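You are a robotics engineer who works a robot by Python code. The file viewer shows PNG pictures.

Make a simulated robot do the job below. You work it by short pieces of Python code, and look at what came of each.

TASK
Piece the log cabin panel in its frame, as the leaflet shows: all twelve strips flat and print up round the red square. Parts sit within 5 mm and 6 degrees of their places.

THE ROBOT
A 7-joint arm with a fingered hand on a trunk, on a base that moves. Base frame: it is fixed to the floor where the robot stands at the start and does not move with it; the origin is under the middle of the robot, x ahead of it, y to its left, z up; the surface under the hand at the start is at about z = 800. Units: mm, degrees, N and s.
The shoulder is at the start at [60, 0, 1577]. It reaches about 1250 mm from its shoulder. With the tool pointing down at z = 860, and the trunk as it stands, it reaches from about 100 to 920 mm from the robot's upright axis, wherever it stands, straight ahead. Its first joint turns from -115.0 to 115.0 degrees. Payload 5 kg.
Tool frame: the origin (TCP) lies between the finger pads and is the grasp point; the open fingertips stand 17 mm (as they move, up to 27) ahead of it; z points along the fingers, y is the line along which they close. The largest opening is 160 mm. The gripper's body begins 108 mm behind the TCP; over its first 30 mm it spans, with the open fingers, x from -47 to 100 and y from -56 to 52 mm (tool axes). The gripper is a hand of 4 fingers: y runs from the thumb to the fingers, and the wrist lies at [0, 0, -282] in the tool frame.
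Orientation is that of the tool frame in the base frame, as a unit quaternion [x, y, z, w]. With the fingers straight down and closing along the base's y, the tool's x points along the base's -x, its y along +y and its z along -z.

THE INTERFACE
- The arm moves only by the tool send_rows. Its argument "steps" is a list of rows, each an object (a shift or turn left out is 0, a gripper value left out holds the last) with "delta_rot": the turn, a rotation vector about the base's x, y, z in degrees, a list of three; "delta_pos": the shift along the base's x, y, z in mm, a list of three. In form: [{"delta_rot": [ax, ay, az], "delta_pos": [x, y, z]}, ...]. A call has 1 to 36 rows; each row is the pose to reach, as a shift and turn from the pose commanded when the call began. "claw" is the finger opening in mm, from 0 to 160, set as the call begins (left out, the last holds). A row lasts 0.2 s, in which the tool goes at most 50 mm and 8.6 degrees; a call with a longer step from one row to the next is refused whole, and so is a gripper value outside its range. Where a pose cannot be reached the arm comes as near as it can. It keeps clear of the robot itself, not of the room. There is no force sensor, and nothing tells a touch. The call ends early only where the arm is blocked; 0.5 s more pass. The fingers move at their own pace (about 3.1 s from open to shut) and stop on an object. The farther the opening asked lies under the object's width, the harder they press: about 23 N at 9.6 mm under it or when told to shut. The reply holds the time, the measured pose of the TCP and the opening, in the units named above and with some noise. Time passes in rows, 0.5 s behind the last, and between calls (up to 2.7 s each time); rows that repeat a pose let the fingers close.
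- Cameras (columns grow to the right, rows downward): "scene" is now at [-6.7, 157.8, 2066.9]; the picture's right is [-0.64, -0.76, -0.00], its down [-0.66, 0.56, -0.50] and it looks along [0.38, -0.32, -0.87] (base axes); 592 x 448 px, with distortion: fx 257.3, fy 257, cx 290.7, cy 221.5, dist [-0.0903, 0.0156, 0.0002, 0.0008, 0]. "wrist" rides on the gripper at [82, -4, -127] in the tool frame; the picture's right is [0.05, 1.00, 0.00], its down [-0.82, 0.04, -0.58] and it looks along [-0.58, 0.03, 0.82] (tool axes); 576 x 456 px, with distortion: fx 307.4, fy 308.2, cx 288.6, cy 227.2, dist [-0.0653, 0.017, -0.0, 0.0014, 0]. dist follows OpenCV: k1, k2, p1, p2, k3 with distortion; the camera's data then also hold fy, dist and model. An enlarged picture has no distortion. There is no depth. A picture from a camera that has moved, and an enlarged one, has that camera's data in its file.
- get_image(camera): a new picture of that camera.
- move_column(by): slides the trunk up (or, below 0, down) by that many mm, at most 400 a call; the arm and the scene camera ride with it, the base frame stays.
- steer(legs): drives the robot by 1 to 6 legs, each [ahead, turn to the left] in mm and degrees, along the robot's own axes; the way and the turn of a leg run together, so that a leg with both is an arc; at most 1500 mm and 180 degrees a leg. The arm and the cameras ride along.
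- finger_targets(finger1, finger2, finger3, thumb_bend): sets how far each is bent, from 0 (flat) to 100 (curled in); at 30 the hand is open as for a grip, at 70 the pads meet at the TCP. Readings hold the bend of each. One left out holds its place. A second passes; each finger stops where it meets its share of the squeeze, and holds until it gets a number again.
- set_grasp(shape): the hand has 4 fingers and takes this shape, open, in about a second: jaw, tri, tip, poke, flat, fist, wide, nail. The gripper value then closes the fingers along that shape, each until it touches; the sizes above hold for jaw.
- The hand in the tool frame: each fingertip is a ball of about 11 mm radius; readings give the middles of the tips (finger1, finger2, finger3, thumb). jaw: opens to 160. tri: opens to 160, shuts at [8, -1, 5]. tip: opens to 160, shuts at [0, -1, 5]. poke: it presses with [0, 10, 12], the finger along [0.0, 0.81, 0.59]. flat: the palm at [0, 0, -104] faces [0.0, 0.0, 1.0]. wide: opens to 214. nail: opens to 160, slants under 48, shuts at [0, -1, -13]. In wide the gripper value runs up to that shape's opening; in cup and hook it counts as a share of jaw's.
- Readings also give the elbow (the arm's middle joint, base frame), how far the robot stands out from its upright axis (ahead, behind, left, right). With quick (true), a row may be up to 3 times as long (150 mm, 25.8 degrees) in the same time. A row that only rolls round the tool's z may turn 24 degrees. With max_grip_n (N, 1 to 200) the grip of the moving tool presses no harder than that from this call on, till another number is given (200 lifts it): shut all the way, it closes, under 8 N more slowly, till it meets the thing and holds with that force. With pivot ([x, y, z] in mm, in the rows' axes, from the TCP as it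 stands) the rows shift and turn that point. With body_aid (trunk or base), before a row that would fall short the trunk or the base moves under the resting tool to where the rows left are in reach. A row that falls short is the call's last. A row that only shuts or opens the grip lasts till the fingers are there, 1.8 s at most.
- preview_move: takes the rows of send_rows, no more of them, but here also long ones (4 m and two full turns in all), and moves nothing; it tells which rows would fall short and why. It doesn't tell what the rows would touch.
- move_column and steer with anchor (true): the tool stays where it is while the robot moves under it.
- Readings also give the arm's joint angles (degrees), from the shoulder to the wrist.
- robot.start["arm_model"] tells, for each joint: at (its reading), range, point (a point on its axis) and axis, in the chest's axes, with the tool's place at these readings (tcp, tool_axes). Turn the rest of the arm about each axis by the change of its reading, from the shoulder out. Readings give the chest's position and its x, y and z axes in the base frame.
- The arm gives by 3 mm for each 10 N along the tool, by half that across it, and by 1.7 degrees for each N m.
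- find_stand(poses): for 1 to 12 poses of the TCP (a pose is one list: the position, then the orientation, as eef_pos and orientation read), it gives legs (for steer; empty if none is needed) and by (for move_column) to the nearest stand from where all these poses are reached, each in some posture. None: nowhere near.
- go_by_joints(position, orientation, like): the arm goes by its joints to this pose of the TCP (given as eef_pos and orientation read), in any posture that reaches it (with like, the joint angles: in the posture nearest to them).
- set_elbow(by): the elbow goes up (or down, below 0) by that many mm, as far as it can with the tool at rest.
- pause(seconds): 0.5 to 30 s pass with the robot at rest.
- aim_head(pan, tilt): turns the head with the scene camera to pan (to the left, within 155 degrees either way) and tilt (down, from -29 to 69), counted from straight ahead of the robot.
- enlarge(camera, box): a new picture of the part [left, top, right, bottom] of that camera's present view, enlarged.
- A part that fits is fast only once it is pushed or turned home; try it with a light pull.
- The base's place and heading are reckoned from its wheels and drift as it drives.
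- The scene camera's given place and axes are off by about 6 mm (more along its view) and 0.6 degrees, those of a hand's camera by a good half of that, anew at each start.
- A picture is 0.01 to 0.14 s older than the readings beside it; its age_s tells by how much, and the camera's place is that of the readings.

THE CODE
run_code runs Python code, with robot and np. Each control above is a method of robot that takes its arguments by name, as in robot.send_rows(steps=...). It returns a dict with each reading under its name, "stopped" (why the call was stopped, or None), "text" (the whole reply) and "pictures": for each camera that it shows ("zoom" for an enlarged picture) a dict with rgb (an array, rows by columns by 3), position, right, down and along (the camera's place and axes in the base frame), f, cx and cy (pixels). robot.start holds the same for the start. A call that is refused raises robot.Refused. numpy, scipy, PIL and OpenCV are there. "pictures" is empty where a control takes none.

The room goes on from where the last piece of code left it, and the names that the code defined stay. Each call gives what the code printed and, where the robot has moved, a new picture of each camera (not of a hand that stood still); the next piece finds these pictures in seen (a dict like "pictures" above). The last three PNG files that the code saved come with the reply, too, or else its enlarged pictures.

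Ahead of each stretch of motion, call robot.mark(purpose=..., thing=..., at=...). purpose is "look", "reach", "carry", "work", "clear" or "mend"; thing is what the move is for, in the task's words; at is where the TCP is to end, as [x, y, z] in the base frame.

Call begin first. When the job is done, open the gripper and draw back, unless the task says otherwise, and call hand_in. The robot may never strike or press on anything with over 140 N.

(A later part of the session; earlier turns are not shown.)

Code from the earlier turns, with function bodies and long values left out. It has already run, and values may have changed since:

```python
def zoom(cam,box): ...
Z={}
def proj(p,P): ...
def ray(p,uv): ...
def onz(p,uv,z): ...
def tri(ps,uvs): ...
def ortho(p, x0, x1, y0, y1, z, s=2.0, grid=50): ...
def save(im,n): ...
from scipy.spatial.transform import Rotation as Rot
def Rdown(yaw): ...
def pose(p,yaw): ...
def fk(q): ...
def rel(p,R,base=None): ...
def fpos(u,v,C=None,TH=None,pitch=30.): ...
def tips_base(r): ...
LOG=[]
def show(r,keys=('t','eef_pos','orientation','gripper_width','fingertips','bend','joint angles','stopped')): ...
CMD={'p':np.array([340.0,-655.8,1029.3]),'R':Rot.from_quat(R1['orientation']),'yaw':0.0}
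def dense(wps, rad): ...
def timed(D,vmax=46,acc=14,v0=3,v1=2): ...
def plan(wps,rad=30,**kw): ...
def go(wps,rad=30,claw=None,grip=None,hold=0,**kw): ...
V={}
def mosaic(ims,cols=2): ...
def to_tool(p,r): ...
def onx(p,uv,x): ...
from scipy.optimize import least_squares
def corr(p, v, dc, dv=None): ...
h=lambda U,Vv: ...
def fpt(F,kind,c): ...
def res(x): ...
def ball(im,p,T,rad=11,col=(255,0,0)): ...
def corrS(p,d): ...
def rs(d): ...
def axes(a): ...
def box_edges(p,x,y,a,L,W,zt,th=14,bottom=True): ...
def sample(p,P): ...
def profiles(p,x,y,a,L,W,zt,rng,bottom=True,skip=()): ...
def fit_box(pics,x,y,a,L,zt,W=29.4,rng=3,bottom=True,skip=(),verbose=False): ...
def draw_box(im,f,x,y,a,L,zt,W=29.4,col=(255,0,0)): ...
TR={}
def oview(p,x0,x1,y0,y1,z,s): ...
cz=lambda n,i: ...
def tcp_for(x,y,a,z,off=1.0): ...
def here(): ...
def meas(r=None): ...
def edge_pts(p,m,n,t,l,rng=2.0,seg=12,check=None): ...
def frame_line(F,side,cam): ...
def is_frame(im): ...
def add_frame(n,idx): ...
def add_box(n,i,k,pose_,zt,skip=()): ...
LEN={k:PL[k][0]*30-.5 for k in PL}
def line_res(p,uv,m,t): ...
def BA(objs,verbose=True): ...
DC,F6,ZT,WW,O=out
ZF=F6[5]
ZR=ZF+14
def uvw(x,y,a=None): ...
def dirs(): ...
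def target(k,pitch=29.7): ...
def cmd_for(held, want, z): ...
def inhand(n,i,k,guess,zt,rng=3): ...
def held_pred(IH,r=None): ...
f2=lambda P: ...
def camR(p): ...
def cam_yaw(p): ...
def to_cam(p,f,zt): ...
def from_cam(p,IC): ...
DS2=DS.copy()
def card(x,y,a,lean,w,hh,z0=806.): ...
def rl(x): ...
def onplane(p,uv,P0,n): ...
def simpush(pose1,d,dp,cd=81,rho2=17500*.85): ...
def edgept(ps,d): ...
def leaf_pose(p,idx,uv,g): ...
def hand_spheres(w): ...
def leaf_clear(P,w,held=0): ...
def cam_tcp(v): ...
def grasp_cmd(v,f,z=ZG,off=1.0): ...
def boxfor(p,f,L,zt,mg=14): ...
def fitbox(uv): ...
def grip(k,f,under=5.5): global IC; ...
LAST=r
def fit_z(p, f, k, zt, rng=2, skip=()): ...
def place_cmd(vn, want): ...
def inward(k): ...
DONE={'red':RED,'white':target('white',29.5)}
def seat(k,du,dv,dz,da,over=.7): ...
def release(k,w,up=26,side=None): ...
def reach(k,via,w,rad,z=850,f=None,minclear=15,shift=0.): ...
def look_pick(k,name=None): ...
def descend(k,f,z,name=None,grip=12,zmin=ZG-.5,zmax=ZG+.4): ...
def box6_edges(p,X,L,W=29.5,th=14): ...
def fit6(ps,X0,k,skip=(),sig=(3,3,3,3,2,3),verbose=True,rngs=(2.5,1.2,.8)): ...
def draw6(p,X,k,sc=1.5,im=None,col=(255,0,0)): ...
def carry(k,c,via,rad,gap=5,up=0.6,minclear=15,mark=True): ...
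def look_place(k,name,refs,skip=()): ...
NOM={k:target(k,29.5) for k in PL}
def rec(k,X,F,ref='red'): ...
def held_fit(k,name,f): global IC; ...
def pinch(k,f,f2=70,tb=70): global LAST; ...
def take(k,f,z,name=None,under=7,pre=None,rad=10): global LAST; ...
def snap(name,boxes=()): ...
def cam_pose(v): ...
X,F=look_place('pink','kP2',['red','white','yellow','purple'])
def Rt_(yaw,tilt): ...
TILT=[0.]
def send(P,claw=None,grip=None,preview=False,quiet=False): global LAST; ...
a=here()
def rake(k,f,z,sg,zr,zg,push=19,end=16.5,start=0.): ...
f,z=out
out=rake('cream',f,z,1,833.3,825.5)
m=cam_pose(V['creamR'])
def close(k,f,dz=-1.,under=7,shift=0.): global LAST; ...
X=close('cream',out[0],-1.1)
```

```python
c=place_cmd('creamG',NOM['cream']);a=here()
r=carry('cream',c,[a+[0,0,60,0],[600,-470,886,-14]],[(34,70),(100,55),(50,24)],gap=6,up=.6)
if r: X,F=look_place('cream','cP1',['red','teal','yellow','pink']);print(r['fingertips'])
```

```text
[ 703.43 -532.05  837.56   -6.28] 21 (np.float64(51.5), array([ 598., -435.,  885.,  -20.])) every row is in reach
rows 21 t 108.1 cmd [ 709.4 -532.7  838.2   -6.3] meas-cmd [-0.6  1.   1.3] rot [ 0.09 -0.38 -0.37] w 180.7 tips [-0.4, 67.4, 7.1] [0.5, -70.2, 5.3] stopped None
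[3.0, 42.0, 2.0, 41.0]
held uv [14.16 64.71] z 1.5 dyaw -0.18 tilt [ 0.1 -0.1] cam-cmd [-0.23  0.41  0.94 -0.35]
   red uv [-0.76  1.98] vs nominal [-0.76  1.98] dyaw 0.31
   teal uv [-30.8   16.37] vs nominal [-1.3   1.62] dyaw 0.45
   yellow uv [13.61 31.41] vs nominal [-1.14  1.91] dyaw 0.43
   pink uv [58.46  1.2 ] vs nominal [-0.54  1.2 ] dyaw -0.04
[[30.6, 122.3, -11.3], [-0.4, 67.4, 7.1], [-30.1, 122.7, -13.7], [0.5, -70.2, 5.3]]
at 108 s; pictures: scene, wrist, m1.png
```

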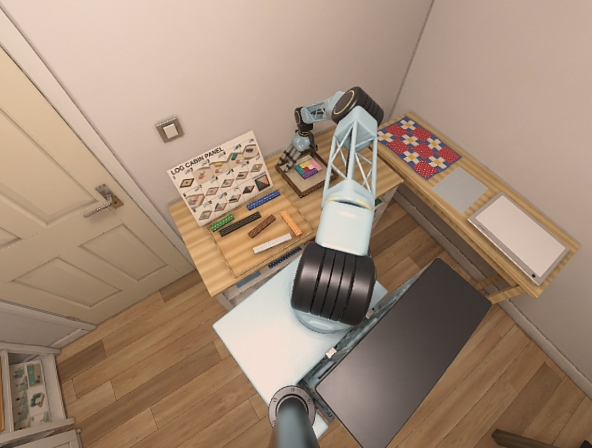

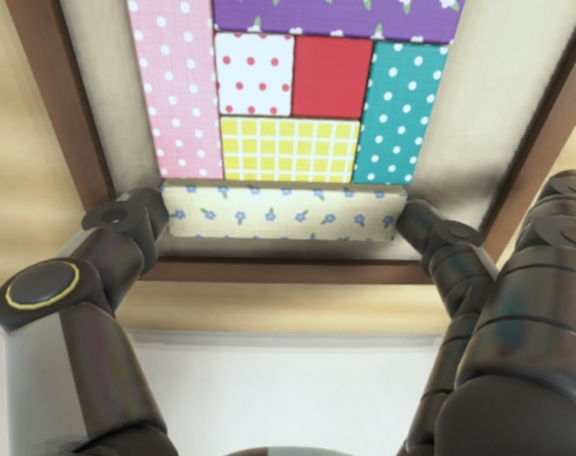

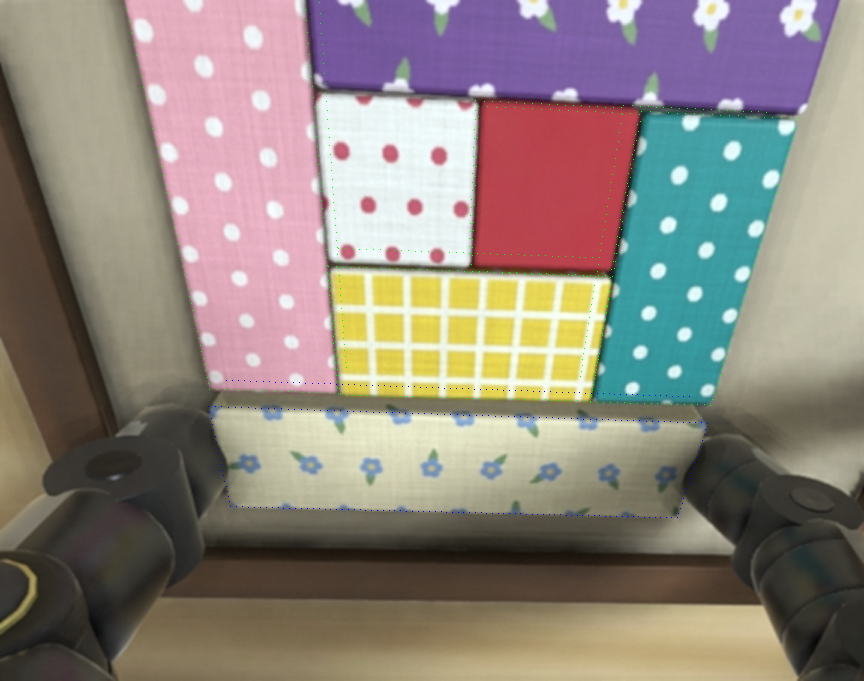

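```python
r=seat('cream',-.3,-4.6,-1.1,.4,over=2.0)
X,F=look_place('cream','cP2',['red','teal','yellow','pink'])
```

```text
rows 3 t 108.7 cmd [ 702.9 -531.7  837.1   -5.9] meas-cmd [ 1.7 -0.1  1.5] rot [-0.03 -0.38 -0.31] w 180.7 tips [-0.4, 67.4, 7.1] [-0.2, -70.4, 4.8] stopped None
held uv [14.37 59.87] z 0.3 dyaw 0.39 tilt [0.08 0.89] cam-cmd [ 0.81 -0.01  0.84 -0.28]
   red uv [-0.38  0.37] vs nominal [-0.38  0.37] dyaw 0.27
   teal uv [-30.43  14.77] vs nominal [-0.93  0.02] dyaw 0.29
   yellow uv [13.97 29.69] vs nominal [-0.78  0.19] dyaw 0.4
   pink uv [59.11 -0.17] vs nominal [ 0.11 -0.17] dyaw 0.06
at 109 s; pictures: scene, wrist, m1.png
```

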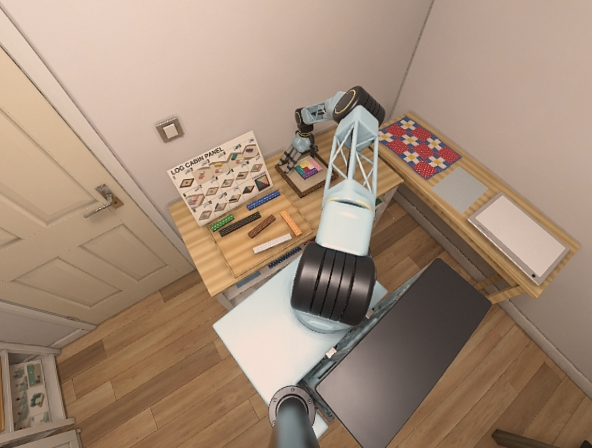

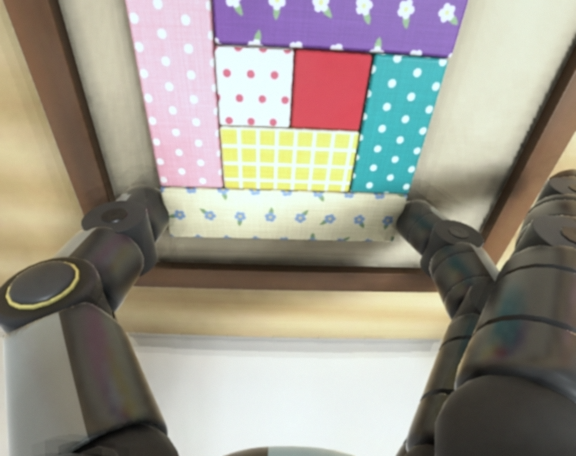

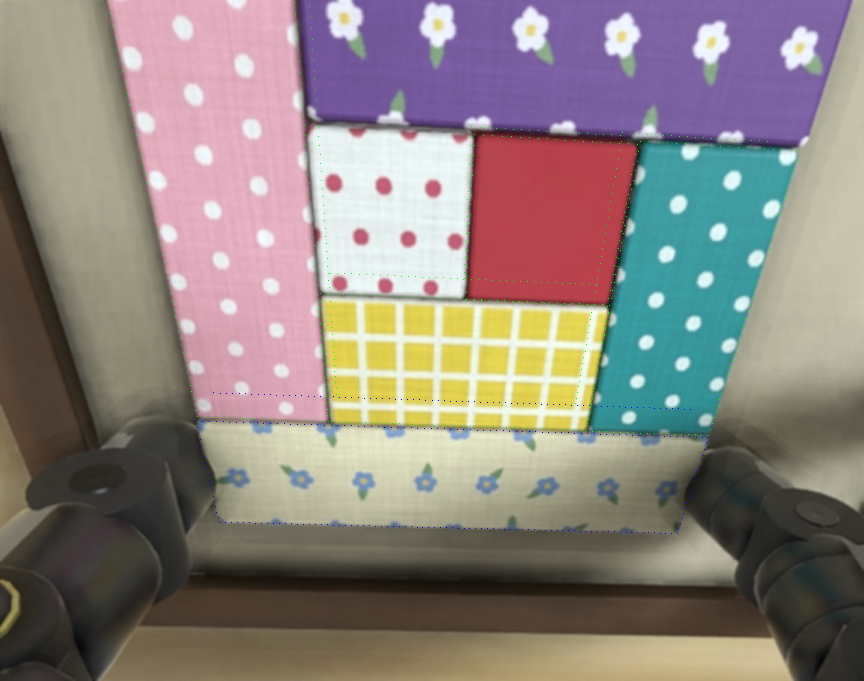

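```python
rec('cream',X,F)
r=release('cream',129)
a=here();TR['green']=np.array([670.,7.,-2.2])
out=reach('green',[a+[-20,20,22,0],[615,-400,884,-5],[625,-80,882,-2.2]],128,[(20,40),(70,100),(90,45),(45,26)],z=852)
```

```text
rows 5 t 111.4 cmd [ 702.9 -531.7  863.1   -5.9] meas-cmd [1.1 1.4 0.2] rot [-0.03 -0.38 -0.31] w 130.6 tips [0.1, 75.1, 6.8] [-0.5, -78.1, 4.4] stopped None
tip [2.0, 38.0, 1.0, 38.0]
18 (np.float64(22.6), array([670.,   8., 852.,  -2.])) every row is in reach
rows 18 t 115.2 cmd [670.    8.  852.   -2.2] meas-cmd [0.8 0.6 1. ] rot [-0.13 -0.08 -0.21] w 127.7 tips [-0.5, 73.5, 7.0] [-0.7, -76.5, 5.4] stopped None
green [671.41   5.18  -2.2 ] z 822.9 was [670.    7.   -2.2] cam-cmd [ 0.19  0.31  0.76 -0.11]
at 115 s; pictures: scene, wrist, m1.png
```

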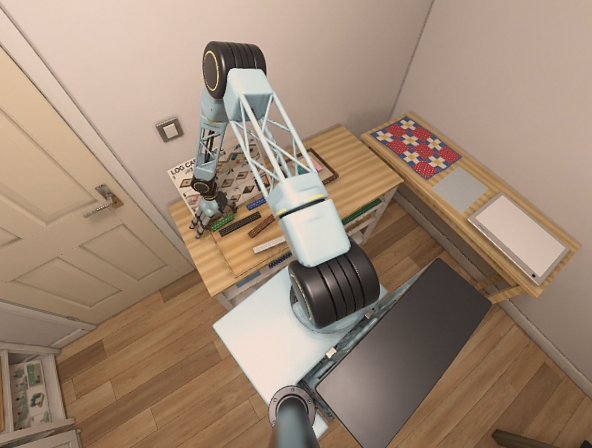

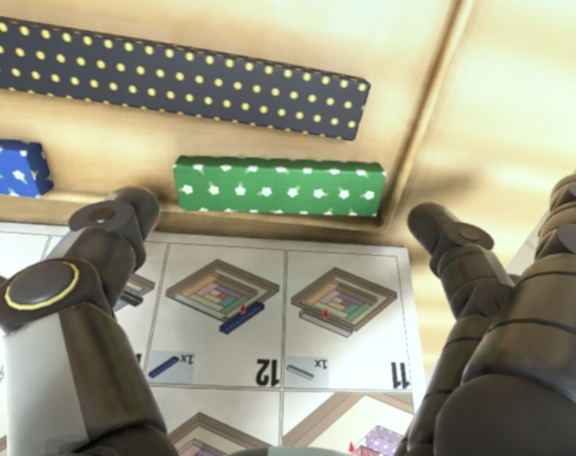

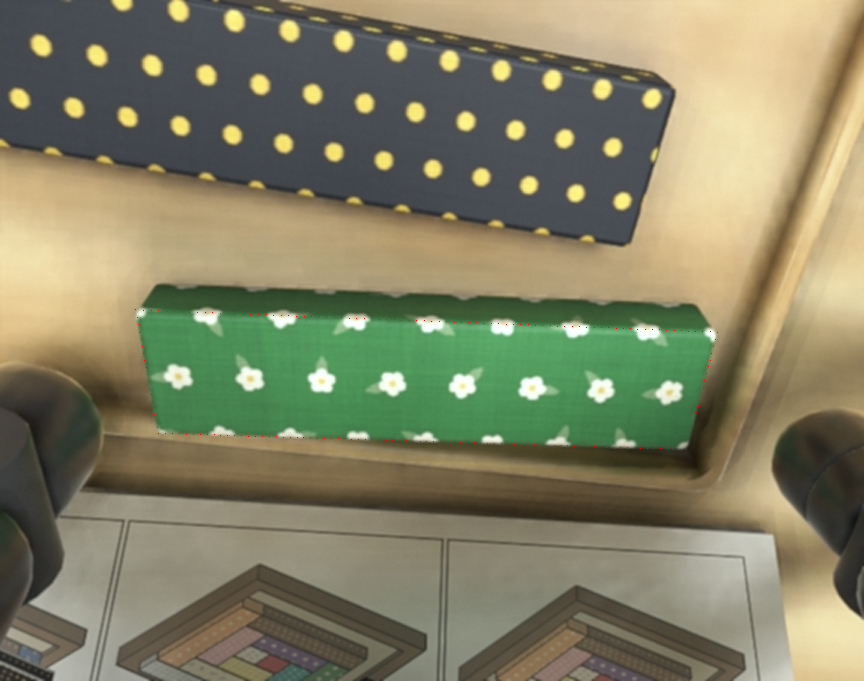

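```python
f,z=out
out=rake('green',f,z,-1,832.1,825.0,push=18,end=15.5)
m=cam_pose(V['greenR']);print('in tool',Rdown(m[3]).inv().apply(np.r_[out[0][:2],out[1]]-m[:3]),out[0][2]-m[3])
```

```text
rows 8 t 117.3 cmd [670.7  -9.9 824.8  -2.1] meas-cmd [ 1.9 -0.8 -0.5] rot [-0.13 -0.08 -0.2 ] w 127.8 tips [0.0, 75.0, 6.0] [-0.7, -76.5, 5.4] stopped None
green [669.71  -6.36  -2.39] z 822.4 was [670.91  -7.81  -2.2 ] cam-cmd [-0.03 -0.46 -0.68 -0.23]
in tool [1.07 3.92 1.79] -0.06965825636862455
at 117 s; pictures: scene, wrist, m1.png
```

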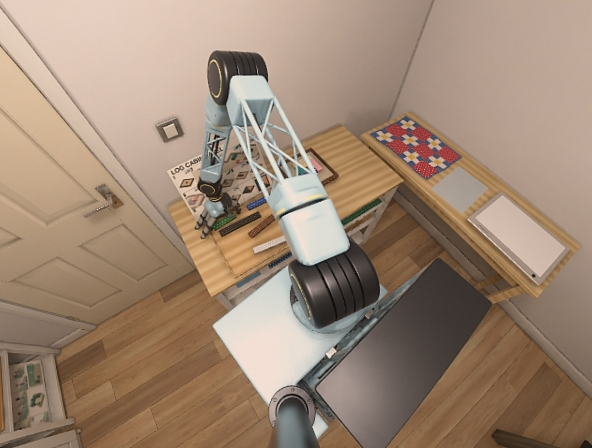

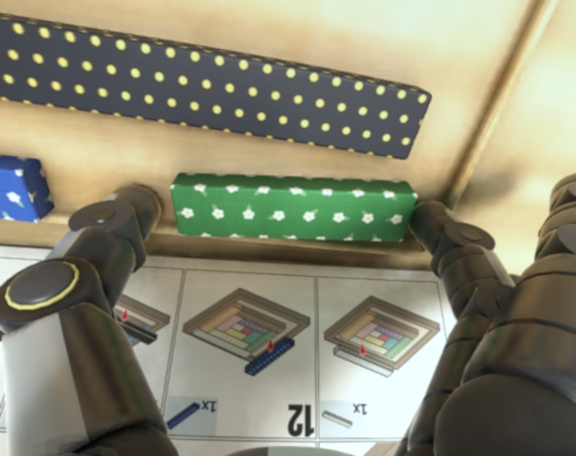

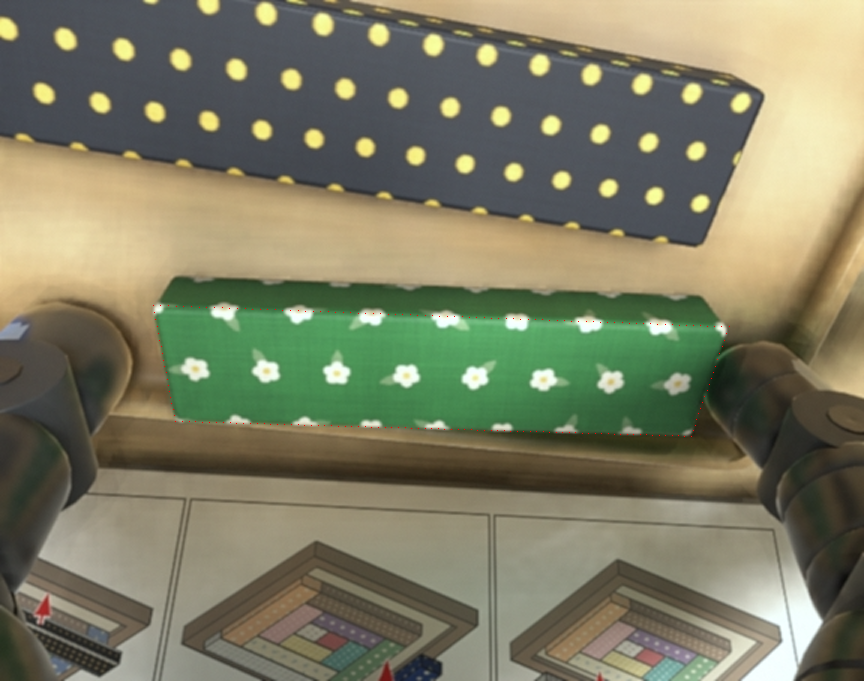

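```python
def close(k,f,dz=0.,under=7,shift=0.):
    global LAST
    a=here();d=np.r_[axes(a[3])[0][:2]*shift,dz,0]
    r=send(np.array([a+d]*5),claw=LEN[k]-under);print(r['bend'])
    if r['gripper_width']>LEN[k]-2: r=send([a+d]);print(r['bend'])
    r=robot.finger_targets(finger1=0,finger3=0);LAST=r
    print(r['t'],r['bend'],r['fingertips'],'gap',round(r['fingertips'][1][1]-r['fingertips'][3][1]-22,1))
    snap(k+'G');return held_fit(k,k+'G',f)
X=close('green',out[0],shift=2)
c=place_cmd('greenG',NOM['green']);a=here()
gp=LAST['fingertips'][1][1]-LAST['fingertips'][3][1]-22
r=None
if gp<LEN['green']-1.5 and abs(X[4])<2 and abs(X[5])<4:
    r=carry('green',c,[a+[-6,0,58,0],[572,-130,884,-14],[570,-455,886,-86]],[(30,50),(60,100),(90,45),(45,24)],gap=6,up=.4,minclear=10)
if r: X,F=look_place('green','gP1',['red','teal','cream','purple']);print(r['fingertips'])
```

```text
rows 5 t 118.8 cmd [670.7  -7.9 824.8  -2.1] meas-cmd [-0.1  0.3 -0.3] rot [-0.01 -0.08 -0.32] w 113.3 tips [-0.2, 65.8, 6.1] [0.3, -71.3, 3.7] stopped None
[13.0, 42.0, 15.0, 41.0]
119.7 [2.0, 42.0, 16.0, 41.0] [[29.8, 125.3, -15.0], [0.2, 66.0, 6.3], [-30.0, 107.4, 0.0], [0.3, -71.3, 3.7]] gap 115.3
fit6 [671.41  -8.52 822.38  -1.95   0.49   0.12] sd [0.12 0.2  0.15 0.26 0.42 0.48] med 0.46
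in tool [ 0.22 -2.6   1.9 ] yaw 0.34
[ 669.77 -455.69  837.81  -96.63] 21 (np.float64(7.8), array([671.,  -8., 825.,  -2.])) every row is in reach
at 120 s; pictures: scene, wrist, m1.png
```

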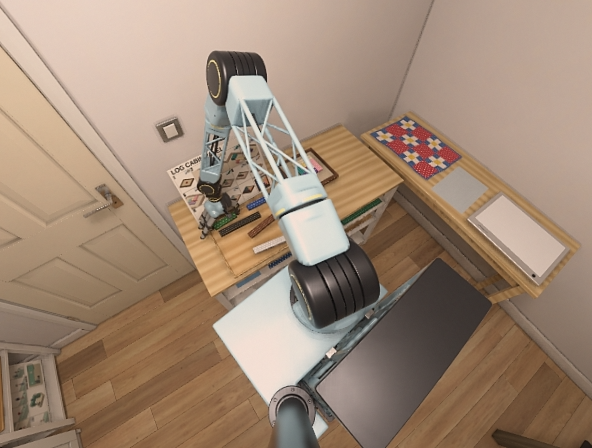

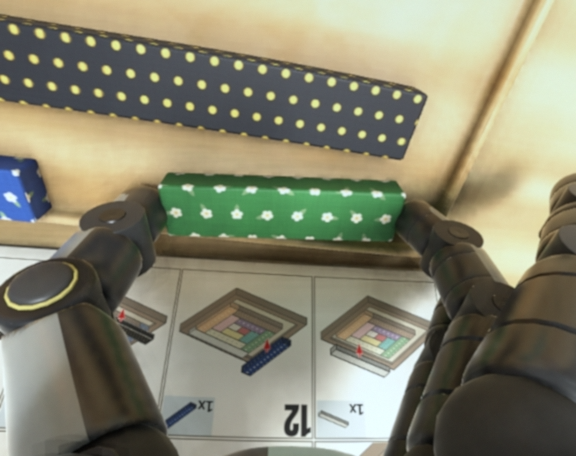

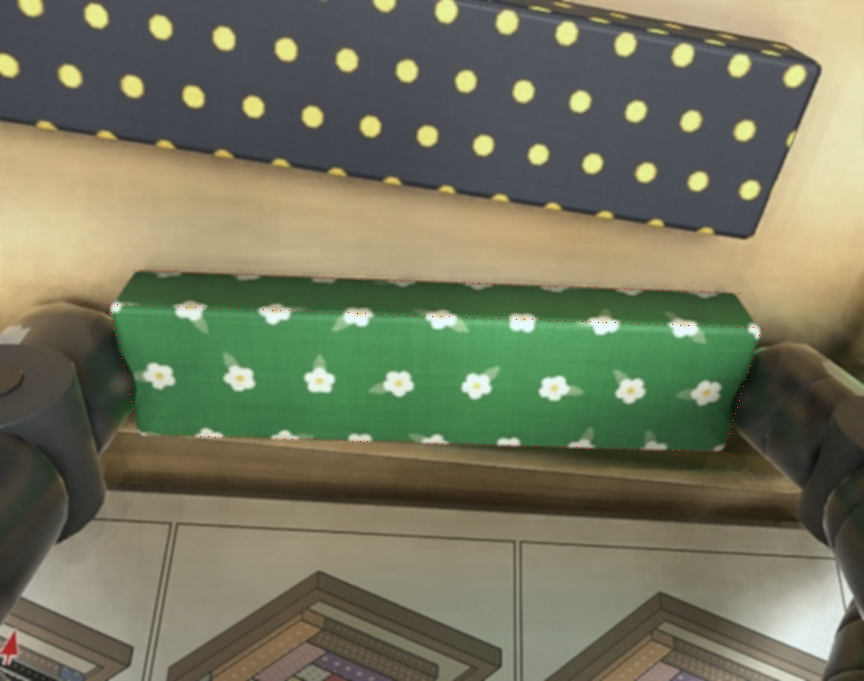

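```python
r=carry('green',c,[a+[-6,0,58,0],[572,-130,884,-14],[570,-455,886,-86]],[(30,50),(60,100),(90,45),(45,24)],gap=6,up=.4,minclear=7.5)
if r: X,F=look_place('green','gP1',['red','teal','cream','purple']);print(r['fingertips'])
```

```text
[ 669.77 -455.69  837.81  -96.63] 21 (np.float64(7.8), array([671.,  -8., 825.,  -2.])) every row is in reach
rows 21 t 124.5 cmd [ 670.4 -449.7  838.2  -96.6] meas-cmd [ 0.5  0.4 -0.2] rot [-0.16 -0.03 -0.1 ] w 185.7 tips [-0.5, 66.1, 6.9] [0.3, -71.3, 3.7] stopped None
[1.0, 42.0, 15.0, 41.0]
held uv [-67.5   15.31] z 1.7 dyaw -0.28 tilt [ 0.07 -0.53] cam-cmd [ 0.24  2.24  1.17 -0.1 ]
   red uv [ 0.07 -0.1 ] vs nominal [ 0.07 -0.1 ] dyaw 0.49
   teal uv [-30.26  14.51] vs nominal [-0.76 -0.24] dyaw 0.43
   cream uv [16.05 60.03] vs nominal [1.3  1.03] dyaw 0.06
   purple uv [  0.41 -30.68] vs nominal [ 0.41 -1.18] dyaw 0.35
[[30.0, 125.5, -16.5], [-0.5, 66.1, 6.9], [-30.0, 107.4, 0.0], [0.3, -71.3, 3.7]]
at 125 s; pictures: scene, wrist, m1.png
```

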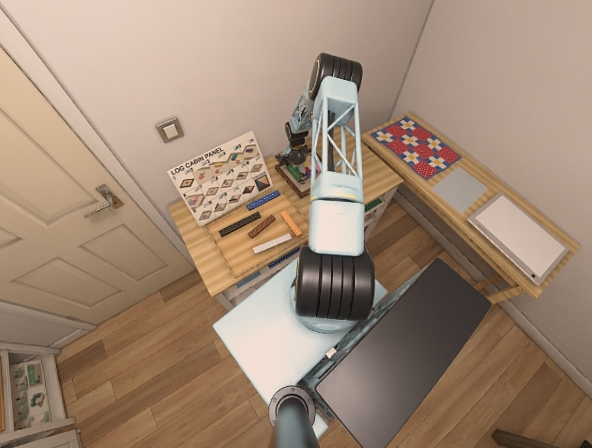

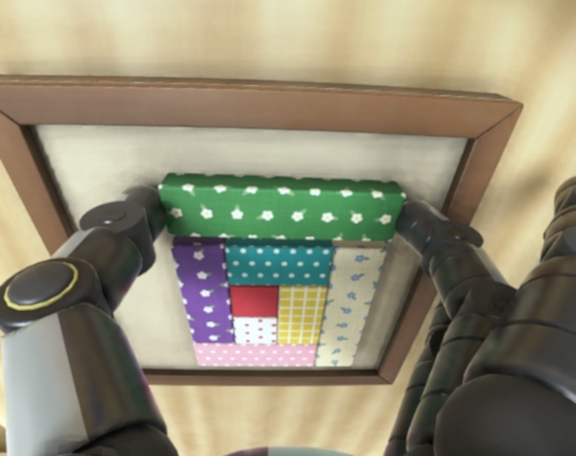

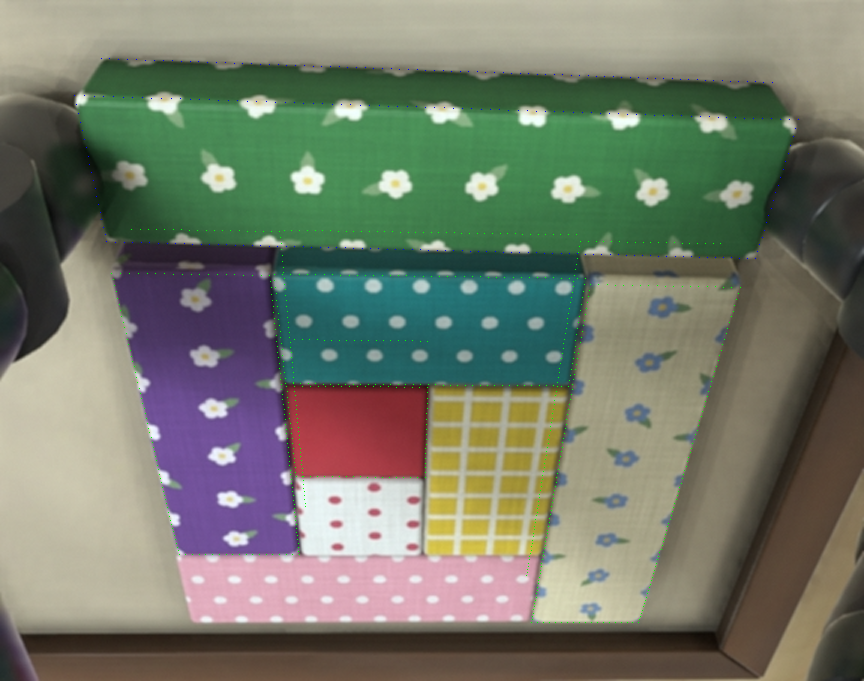

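```python
r=seat('green',8.4,-.5,-1.0,.55,over=1.6)
X,F=look_place('green','gP2',['red','teal','cream','purple'])
```

```text
rows 4 t 125.4 cmd [ 668.8 -459.6  837.2  -96.1] meas-cmd [0.5 5.  0.1] rot [-0.   -0.04 -0.24] w 185.8 tips [-0.5, 66.4, 7.3] [0.3, -71.3, 3.7] stopped None
held uv [-58.06  14.42] z 2.1 dyaw 0.54 tilt [0.76 1.08] cam-cmd [ 0.44  2.86  2.24 -0.24]
   red uv [ 3.78 -0.84] vs nominal [ 3.78 -0.84] dyaw -0.1
   teal uv [-26.36  13.37] vs nominal [ 3.14 -1.38] dyaw 0.0
   cream uv [17.67 59.65] vs nominal [2.92 0.65] dyaw 0.05
   purple uv [  1.74 -32.2 ] vs nominal [ 1.74 -2.7 ] dyaw 0.14
at 125 s; pictures: scene, wrist, m1.png
```

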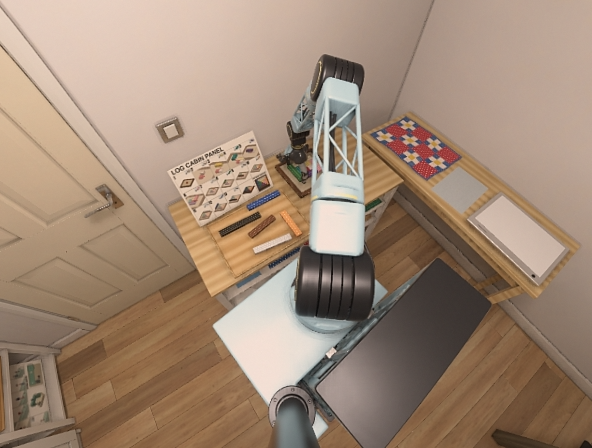

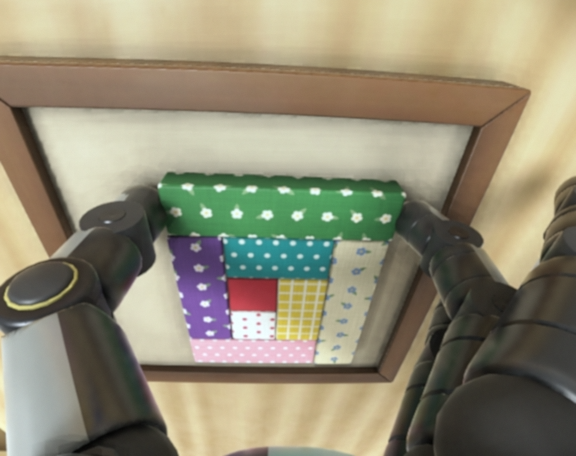

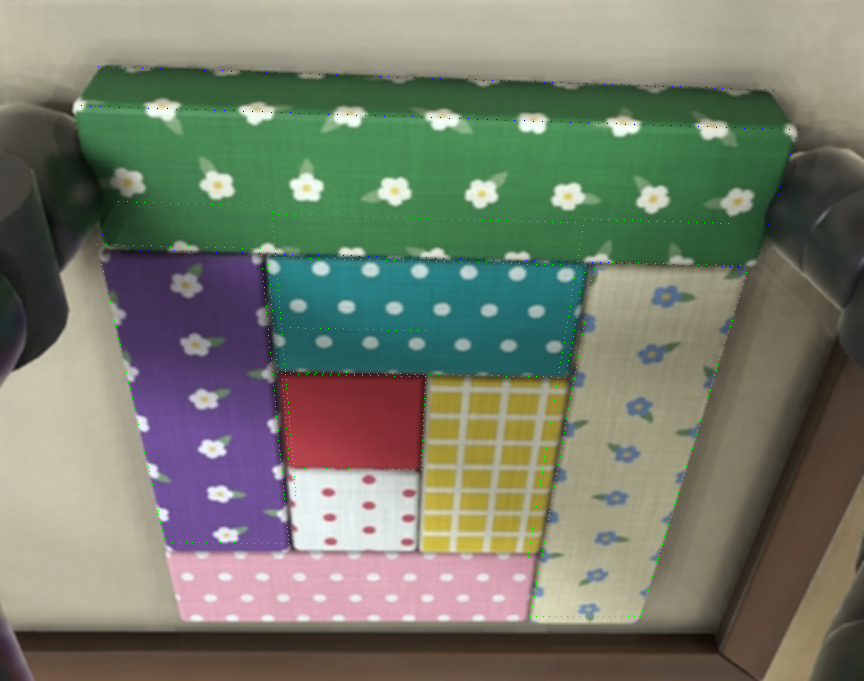

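```python
def mosaic_zoom(boxes,v): 
    return [corr(zoom('wrist',b),v,DC) for b in boxes]
FM={'hi':105.5,'ho':123.0,'zt':ZF+5,'zf':ZF}
FC=np.array([646.3,-512.0,-6.29])
def frame_edges(p,Fc=None):
    Fc=FC if Fc is None else Fc;t=np.radians(Fc[2]);up=np.array([np.cos(t),np.sin(t),0]);rt=np.array([np.sin(t),-np.cos(t),0]);E={}
    for s_,(n,tt) in {'T':(up,rt),'B':(-up,rt),'R':(rt,up),'L':(-rt,up)}.items():
        c=np.r_[Fc[:2],0];mi=c+n*FM['hi']+[0,0,FM['zt']];mo=c+n*FM['ho']+[0,0,FM['zt']]
        if (p['position']-mi)@n<0: E[s_+'f']=(mi-[0,0,5],n,tt,200)
        else: E[s_+'i']=(mi,n,tt,200)
        if (p['position']-mo)@n<0: E[s_+'o']=(mo,n,tt,236)
    return E
def brownish(a):
    a=a.reshape(-1,3);m=a.mean(0);return np.ptp(a,axis=0).max()<45 and m[0]-m[2]>12 and m[0]>m[1]*1.12
def flat(a): return np.ptp(a.reshape(-1,3),axis=0).max()<50
def frame_obs(ps,rng=3.5):
    ob=[]
    for p in ps:
        for nm,(m,n,t,l) in frame_edges(p).items():
            chk=(lambda im:brownish(im[:8]) and flat(im[-8:]) and im[-8:].mean()>im[:8].mean()+20) if nm[1]=='o' else (lambda im:brownish(im[-8:]) and flat(im[:8]) and im[:8].mean()>im[-8:].mean()+20)
            pts=edge_pts(p,m,n,t,l,rng=rng,seg=8,check=chk)
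            if pts: ob.append((p,nm,np.array(pts)))
    return ob
def shiftcam(p,d):
    q=dict(p);q['position']=p['position']+d[:3];R=Rot.from_rotvec(np.radians(d[3:6]))
    for k in ('right','down','along'): q[k]=R.apply(p[k])
    return q
def register(ps,verbose=True):
    ob=frame_obs(ps)
    def rs(d): return np.r_[np.concatenate([line_res(shiftcam(p,d),uv,*[frame_edges(p)[nm][j] for j in (0,2)])/(.5 if nm[1]=='f' else .25)/np.sqrt(max(1,len(uv)/4)) for p,nm,uv in ob]),d/[2,2,1.5,.08,.08,.2]]
    s_=least_squares(rs,np.zeros(6),loss='cauchy');d=s_.x
    if verbose:
        o={}
        for p,nm,uv in ob:
            m,n,t,l=frame_edges(p)[nm];o.setdefault(nm,[]).extend((onz(shiftcam(p,d),uv,m[2])-m)@n)
        print('cam shift',d,'sd',np.sqrt(np.diag(np.linalg.inv(s_.jac.T@s_.jac)))[:3],{k:(len(x),round(float(np.median(x)),2)) for k,x in o.items()})
    return d
for n in ('tP1','tP2','pP1','pP2','kP1','kP2','cP1','cP2','gP1','gP2'):
    print(n,(cam_pose(V[n])[:3]-V[n]['cmd'][0]).round(1),end=' ');register([V[n]['full']])
```

```text
tP1 [-0.5  0.7  1.9] cam shift [ 1.18 -0.38 -0.18 -0.12 -0.03 -0.12] sd [0.44 0.28 0.21] {'Tf': (11, 0.17), 'To': (13, -0.03), 'Bf': (13, -2.29), 'Bo': (10, 0.16), 'Rf': (22, 0.14), 'Ro': (24, -0.1), 'Li': (25, -0.2), 'Lo': (9, 1.0)}
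tP2 [1.1 1.6 2.4] cam shift [ 0.29  0.87 -0.55 -0.3  -0.03 -0.12] sd [0.45 0.26 0.22] {'Tf': (16, 0.2), 'To': (13, -0.04), 'Bf': (13, -2.33), 'Bo': (9, 0.2), 'Rf': (22, 0.04), 'Ro': (24, -0.13), 'Li': (25, -0.08), 'Lo': (3, 1.26)}
pP1 [-1.   1.9  0.3] cam shift [-0.56 -0.45 -0.22 -0.   -0.09 -0.08] sd [0.25 0.38 0.21] {'Tf': (25, -0.08), 'To': (28, -0.12), 'Bi': (25, -0.2), 'Bo': (12, 1.05), 'Rf': (15, 0.11), 'Ro': (13, -0.06), 'Lf': (12, -1.89), 'Lo': (11, 0.13)}
pP2 [-3.5 -0.4  1. ] cam shift [-1.19  0.31 -0.85 -0.01 -0.21  0.08] sd [0.25 0.38 0.23] {'Tf': (25, -0.16), 'To': (28, 0.05), 'Bi': (25, -0.02), 'Rf': (15, 0.11), 'Ro': (13, -0.02), 'Lf': (13, -2.04), 'Lo': (10, 0.23)}
kP1 [ 1.9  0.4 -0.3] cam shift [-2.86 -1.05 -0.28  0.   -0.47 -0.02] sd [1.22 0.35 0.17] {'Tf': (14, -0.08), 'To': (11, -0.01), 'Bf': (13, -2.0), 'Bo': (10, 0.15), 'Rf': (16, 0.18), 'Ro': (19, -0.06)}
kP2 [-0.5 -1.1  0.5] cam shift [ 0.59 -0.36 -0.17 -0.   -0.06 -0.01] sd [0.68 0.36 0.17] {'Tf': (14, 0.08), 'To': (11, 0.01), 'Bf': (13, -2.21), 'Bo': (10, 0.12), 'Rf': (17, 0.17), 'Ro': (21, -0.06)}
cP1 [-0.2  0.4  0.9] cam shift [-0.88 -0.07 -0.07 -0.01  0.02 -0.09] sd [0.39 0.44 0.25] {'Tf': (20, 0.2), 'To': (24, -0.01), 'Rf': (11, 0.09), 'Ro': (11, -0.03), 'Lf': (8, -2.07), 'Lo': (3, 0.13)}
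cP2 [ 0.8 -0.   0.8] cam shift [-1.23  1.21  0.86  0.02  0.01 -0.03] sd [0.44 0.41 0.25] {'Tf': (21, 0.05), 'To': (25, 0.03), 'Rf': (10, 0.01), 'Ro': (11, -0.0), 'Lf': (8, -0.12), 'Lo': (2, 2.24)}
gP1 [0.2 2.2 1.2] cam shift [-0.14 -2.14 -1.45  0.04 -0.15  0.  ] sd [0.69 0.19 0.22] {'Tf': (18, 0.29), 'To': (21, -0.12), 'Bf': (6, -2.41), 'Bo': (6, 0.04), 'Rf': (25, 0.35), 'Ro': (27, 0.03), 'Li': (25, 0.04)}
gP2 [0.4 2.9 2.2] cam shift [ 0.12  1.08 -0.79 -0.01 -0.    0.06] sd [0.4  0.22 0.26] {'Tf': (18, 0.11), 'To': (21, -0.05), 'Bf': (6, 0.03), 'Li': (25, 0.01)}
at 125 s; pictures: none, as the robot has not moved
```

```python
DONE['green']=NOM['green'];
for k in ('white','yellow','teal','purple','pink','cream'): DONE[k]=NOM[k].copy()
r=release('green',129)
a=here();TR['brown']=TR['brown']+[1,-.8,0]
out=reach('brown',[a+[-28,0,22,2],[560,-400,884,-60]],158,[(20,40),(50,70),(70,26)],z=852)
Z['c2']=zoom('scene',[268,143,346,202]);save(ortho(corrS(Z['c2'],DS2),510,790,-650,-370,ZR,3),'m3.png')
```

```text
rows 5 t 127.8 cmd [ 668.8 -459.6  863.2  -96.1] meas-cmd [-0.5  1.  -1.2] rot [-0.16 -0.03 -0.24] w 130.5 tips [0.4, 74.0, 6.8] [0.6, -76.5, 3.5] stopped None
tip [2.0, 38.0, 2.0, 38.0]
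18 (np.float64(38.9), array([ 588., -420.,  884.,  -72.])) every row is in reach
rows 18 t 131.9 cmd [ 533.2 -126.8  852.     3.5] meas-cmd [1.6 0.4 0.4] rot [ 0.11 -0.04 -0.25] w 158.7 tips [0.0, 89.4, 6.8] [0.0, -91.7, 3.5] stopped None
brown [ 533.04 -128.72    3.74] z 822.6 was [ 533.27 -127.8     3.46] cam-cmd [ 0.02  0.03  0.63 -0.24]
at 132 s; pictures: scene, wrist, m1.png, m3.png
```

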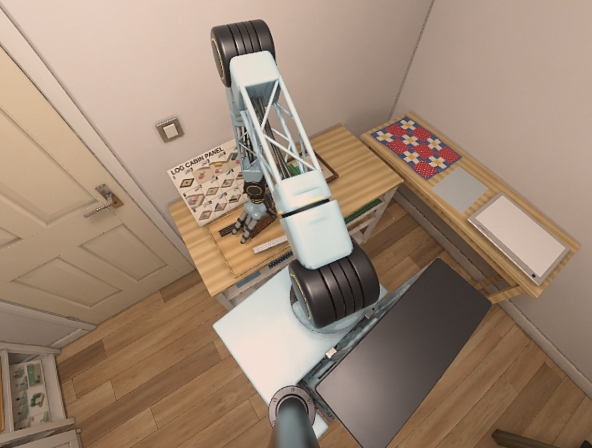

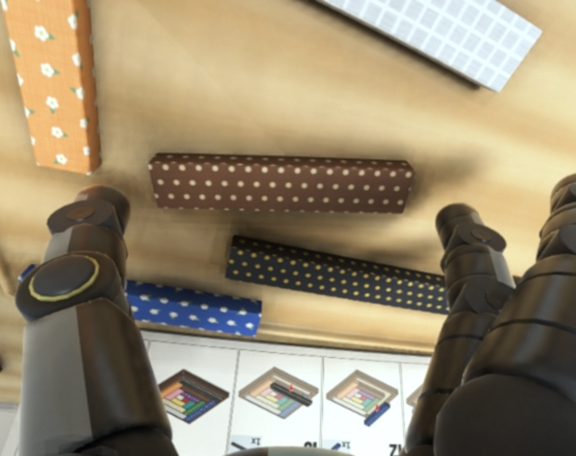

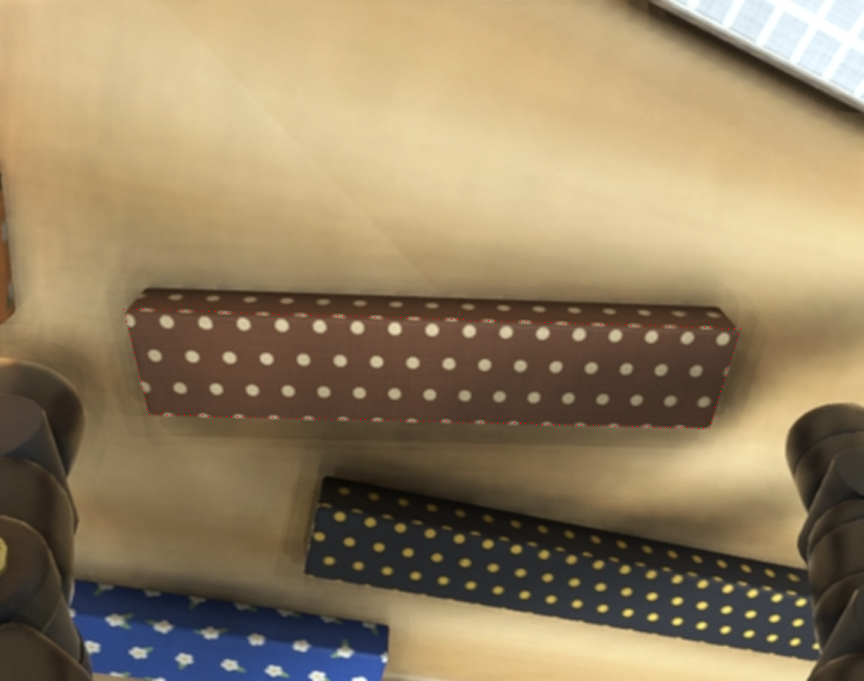

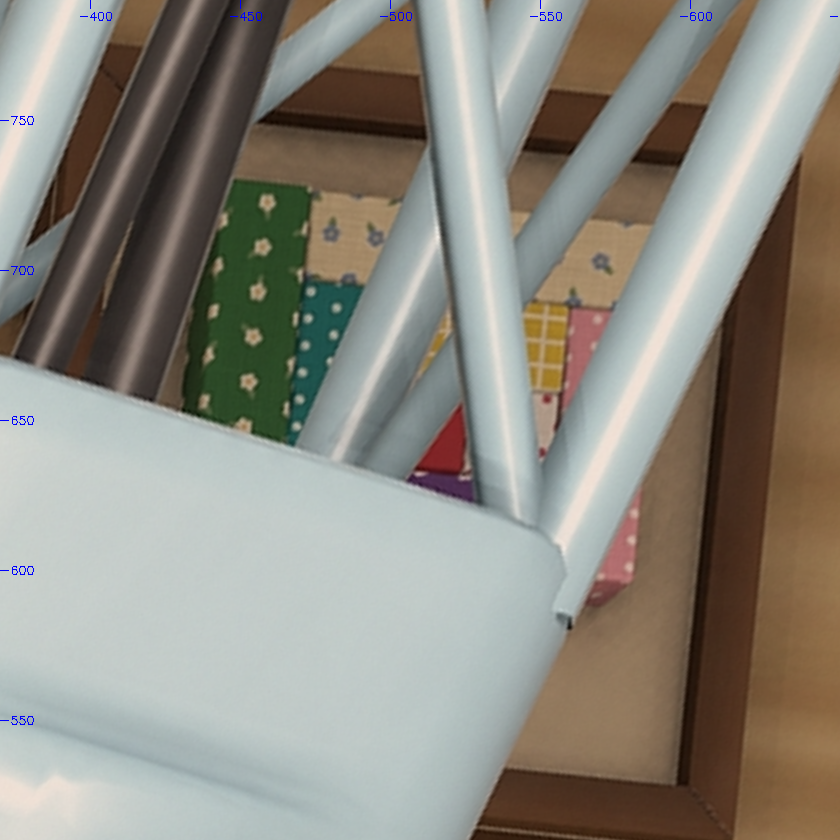

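```python
f,z=out
v=V['brownH'];c=grasp_cmd(v,f);c[2]=824.8
go([c+[0,0,12,0],c],rad=10,acc=5,v0=2,v1=1,grip=14)
X=close('brown',f)
c=place_cmd('brownG',NOM['brown']);a=here()
gp=LAST['fingertips'][1][1]-LAST['fingertips'][3][1]-22
r=None
if gp<LEN['brown']-1.5 and abs(X[4])<2 and abs(X[5])<4:
    r=carry('brown',c,[a+[0,0,60,0]],[(34,70),(70,24)],gap=6,up=.3)
if r: X,F=look_place('brown','bP1',['red','purple','green','pink']);print(r['fingertips']);register([V['bP1']['full']])
```

```text
rows 5 t 133.2 cmd [ 533.  -127.8  824.8    4. ] meas-cmd [-0.3  1.4 -1. ] rot [ 0.11 -0.05 -0.19] w 158.7 tips [0.0, 89.4, 6.8] [0.0, -91.7, 3.5] stopped None
rows 5 t 135.3 cmd [ 533.  -127.8  824.8    4. ] meas-cmd [-0.4  1.2 -0.8] rot [ 0.11 -0.05 -0.19] w 148.5 tips [0.0, 82.6, 7.5] [0.4, -84.4, 4.0] stopped None
[26.0, 34.0, 24.0, 33.0]
rows 1 t 135.9 cmd [ 533.  -127.8  824.8    4. ] meas-cmd [-0.4  1.3 -0.7] rot [ 0.11 -0.05 -0.19] w 148.0 tips [0.1, 82.0, 7.2] [0.1, -84.6, 4.9] stopped None
[27.0, 34.0, 26.0, 33.0]
136.9 [11.0, 34.0, 11.0, 33.0] [[29.6, 114.3, -6.3], [0.1, 82.0, 7.2], [-29.9, 113.9, -6.9], [0.1, -84.6, 4.9]] gap 144.6
fit6 [ 535.07 -129.43  821.98    3.87    0.17    2.22] sd [0.1  0.25 0.16 0.2  0.33 0.36] med 0.19
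in tool [-1.95 -1.61  2.97] yaw 0.13
[ 585.7  -503.92  837.77   -6.42] 16 (np.float64(91.4), array([ 580., -503.,  838.,   -6.])) every row is in reach
rows 16 t 140.5 cmd [ 579.7 -503.3  838.1   -6.4] meas-cmd [-0.1  0.9  0.8] rot [-0.02 -0.26 -0.  ] w 190.0 tips [0.7, 83.1, 7.1] [0.1, -84.6, 4.9] stopped None
[8.0, 34.0, 8.0, 34.0]
held uv [ -0.92 -65.85] z -0.1 dyaw -0.24 tilt [-0.01  0.71] cam-cmd [-0.53  0.15 -0.24  0.07]
   red uv [-0.03  1.32] vs nominal [-0.03  1.32] dyaw 0.59
   purple uv [  0.36 -28.58] vs nominal [0.36 0.92] dyaw 0.41
   green uv [-59.32  17.04] vs nominal [-0.32  2.29] dyaw -0.29
   pink uv [60.28  1.5 ] vs nominal [1.28 1.5 ] dyaw 0.31
[[30.3, 117.7, -8.7], [0.7, 83.1, 7.1], [-30.1, 117.1, -10.1], [0.1, -84.6, 4.9]]
cam shift [-0.27  0.18 -0.05  0.05  0.09  0.04] sd [0.2  0.53 0.23] {'Tf': (25, -0.28), 'To': (28, 0.18), 'Bi': (24, 0.02), 'Rf': (15, 0.02), 'Ro': (6, -0.04), 'Lf': (15, -1.78), 'Lo': (17, 0.1)}
at 140 s; pictures: scene, wrist, m1.png
```

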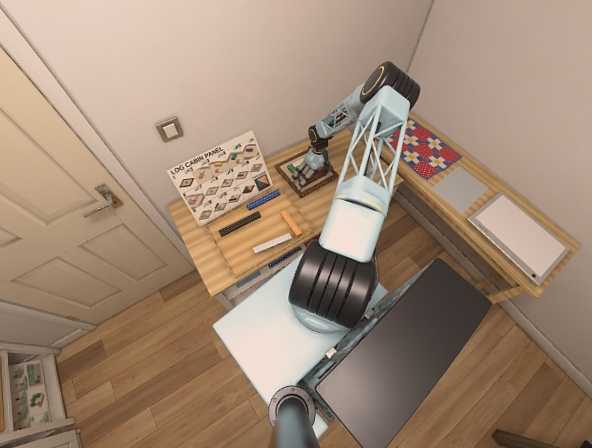

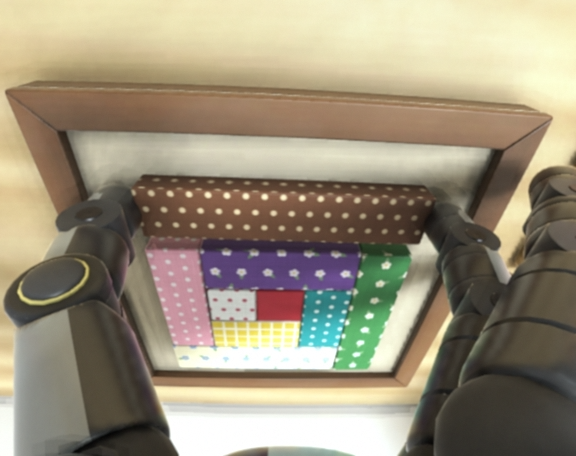

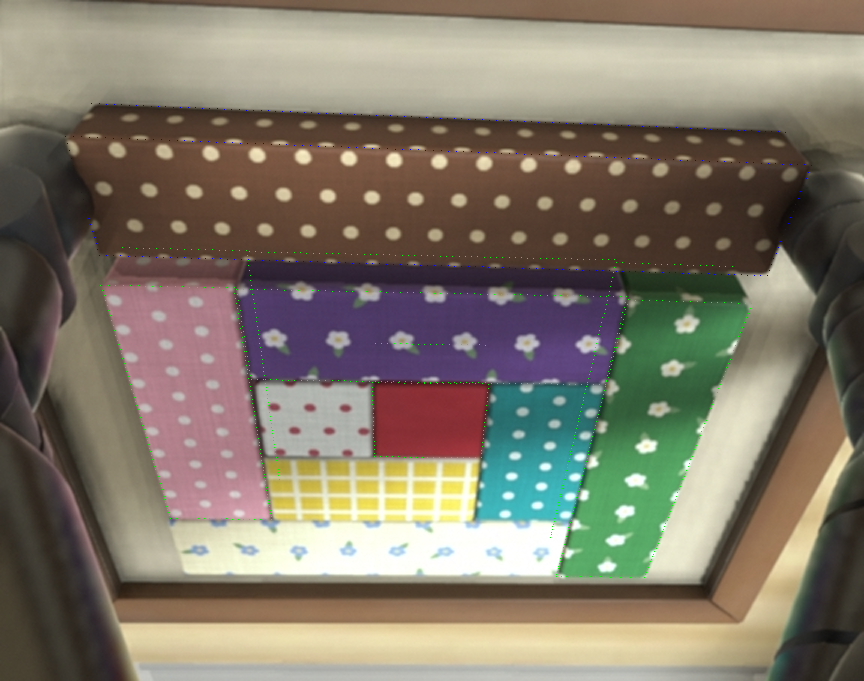

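```python
r=seat('brown',.9,8.1,0,.4,over=1.8)
X,F=look_place('brown','bP2',['red','purple','green','pink']);d=register([V['bP2']['full']])
```

```text
rows 4 t 141.3 cmd [ 589.5 -505.2  838.1   -6. ] meas-cmd [-1.9  1.  -0.2] rot [-0.02 -0.14 -0.4 ] w 190.0 tips [0.7, 83.1, 7.1] [0.1, -84.6, 4.9] stopped None
held uv [ -1.8  -57.51] z 1.1 dyaw -0.51 tilt [-0.88 -0.07] cam-cmd [-2.22  1.55  1.1  -0.36]
   red uv [-0.95  2.5 ] vs nominal [-0.95  2.5 ] dyaw 0.29
   purple uv [ -1.24 -27.27] vs nominal [-1.24  2.23] dyaw -0.23
   green uv [-60.9   18.45] vs nominal [-1.9  3.7] dyaw -0.19
   pink uv [59.7   3.28] vs nominal [0.7  3.28] dyaw -0.15
cam shift [-0.48 -0.64 -0.88 -0.    0.07  0.04] sd [0.19 0.38 0.22] {'Tf': (7, 0.1), 'To': (22, 0.05), 'Bi': (25, 0.01), 'Rf': (15, 0.07), 'Ro': (7, -0.04), 'Lf': (15, -1.98), 'Lo': (19, 0.13)}
at 141 s; pictures: scene, wrist, m1.png
```

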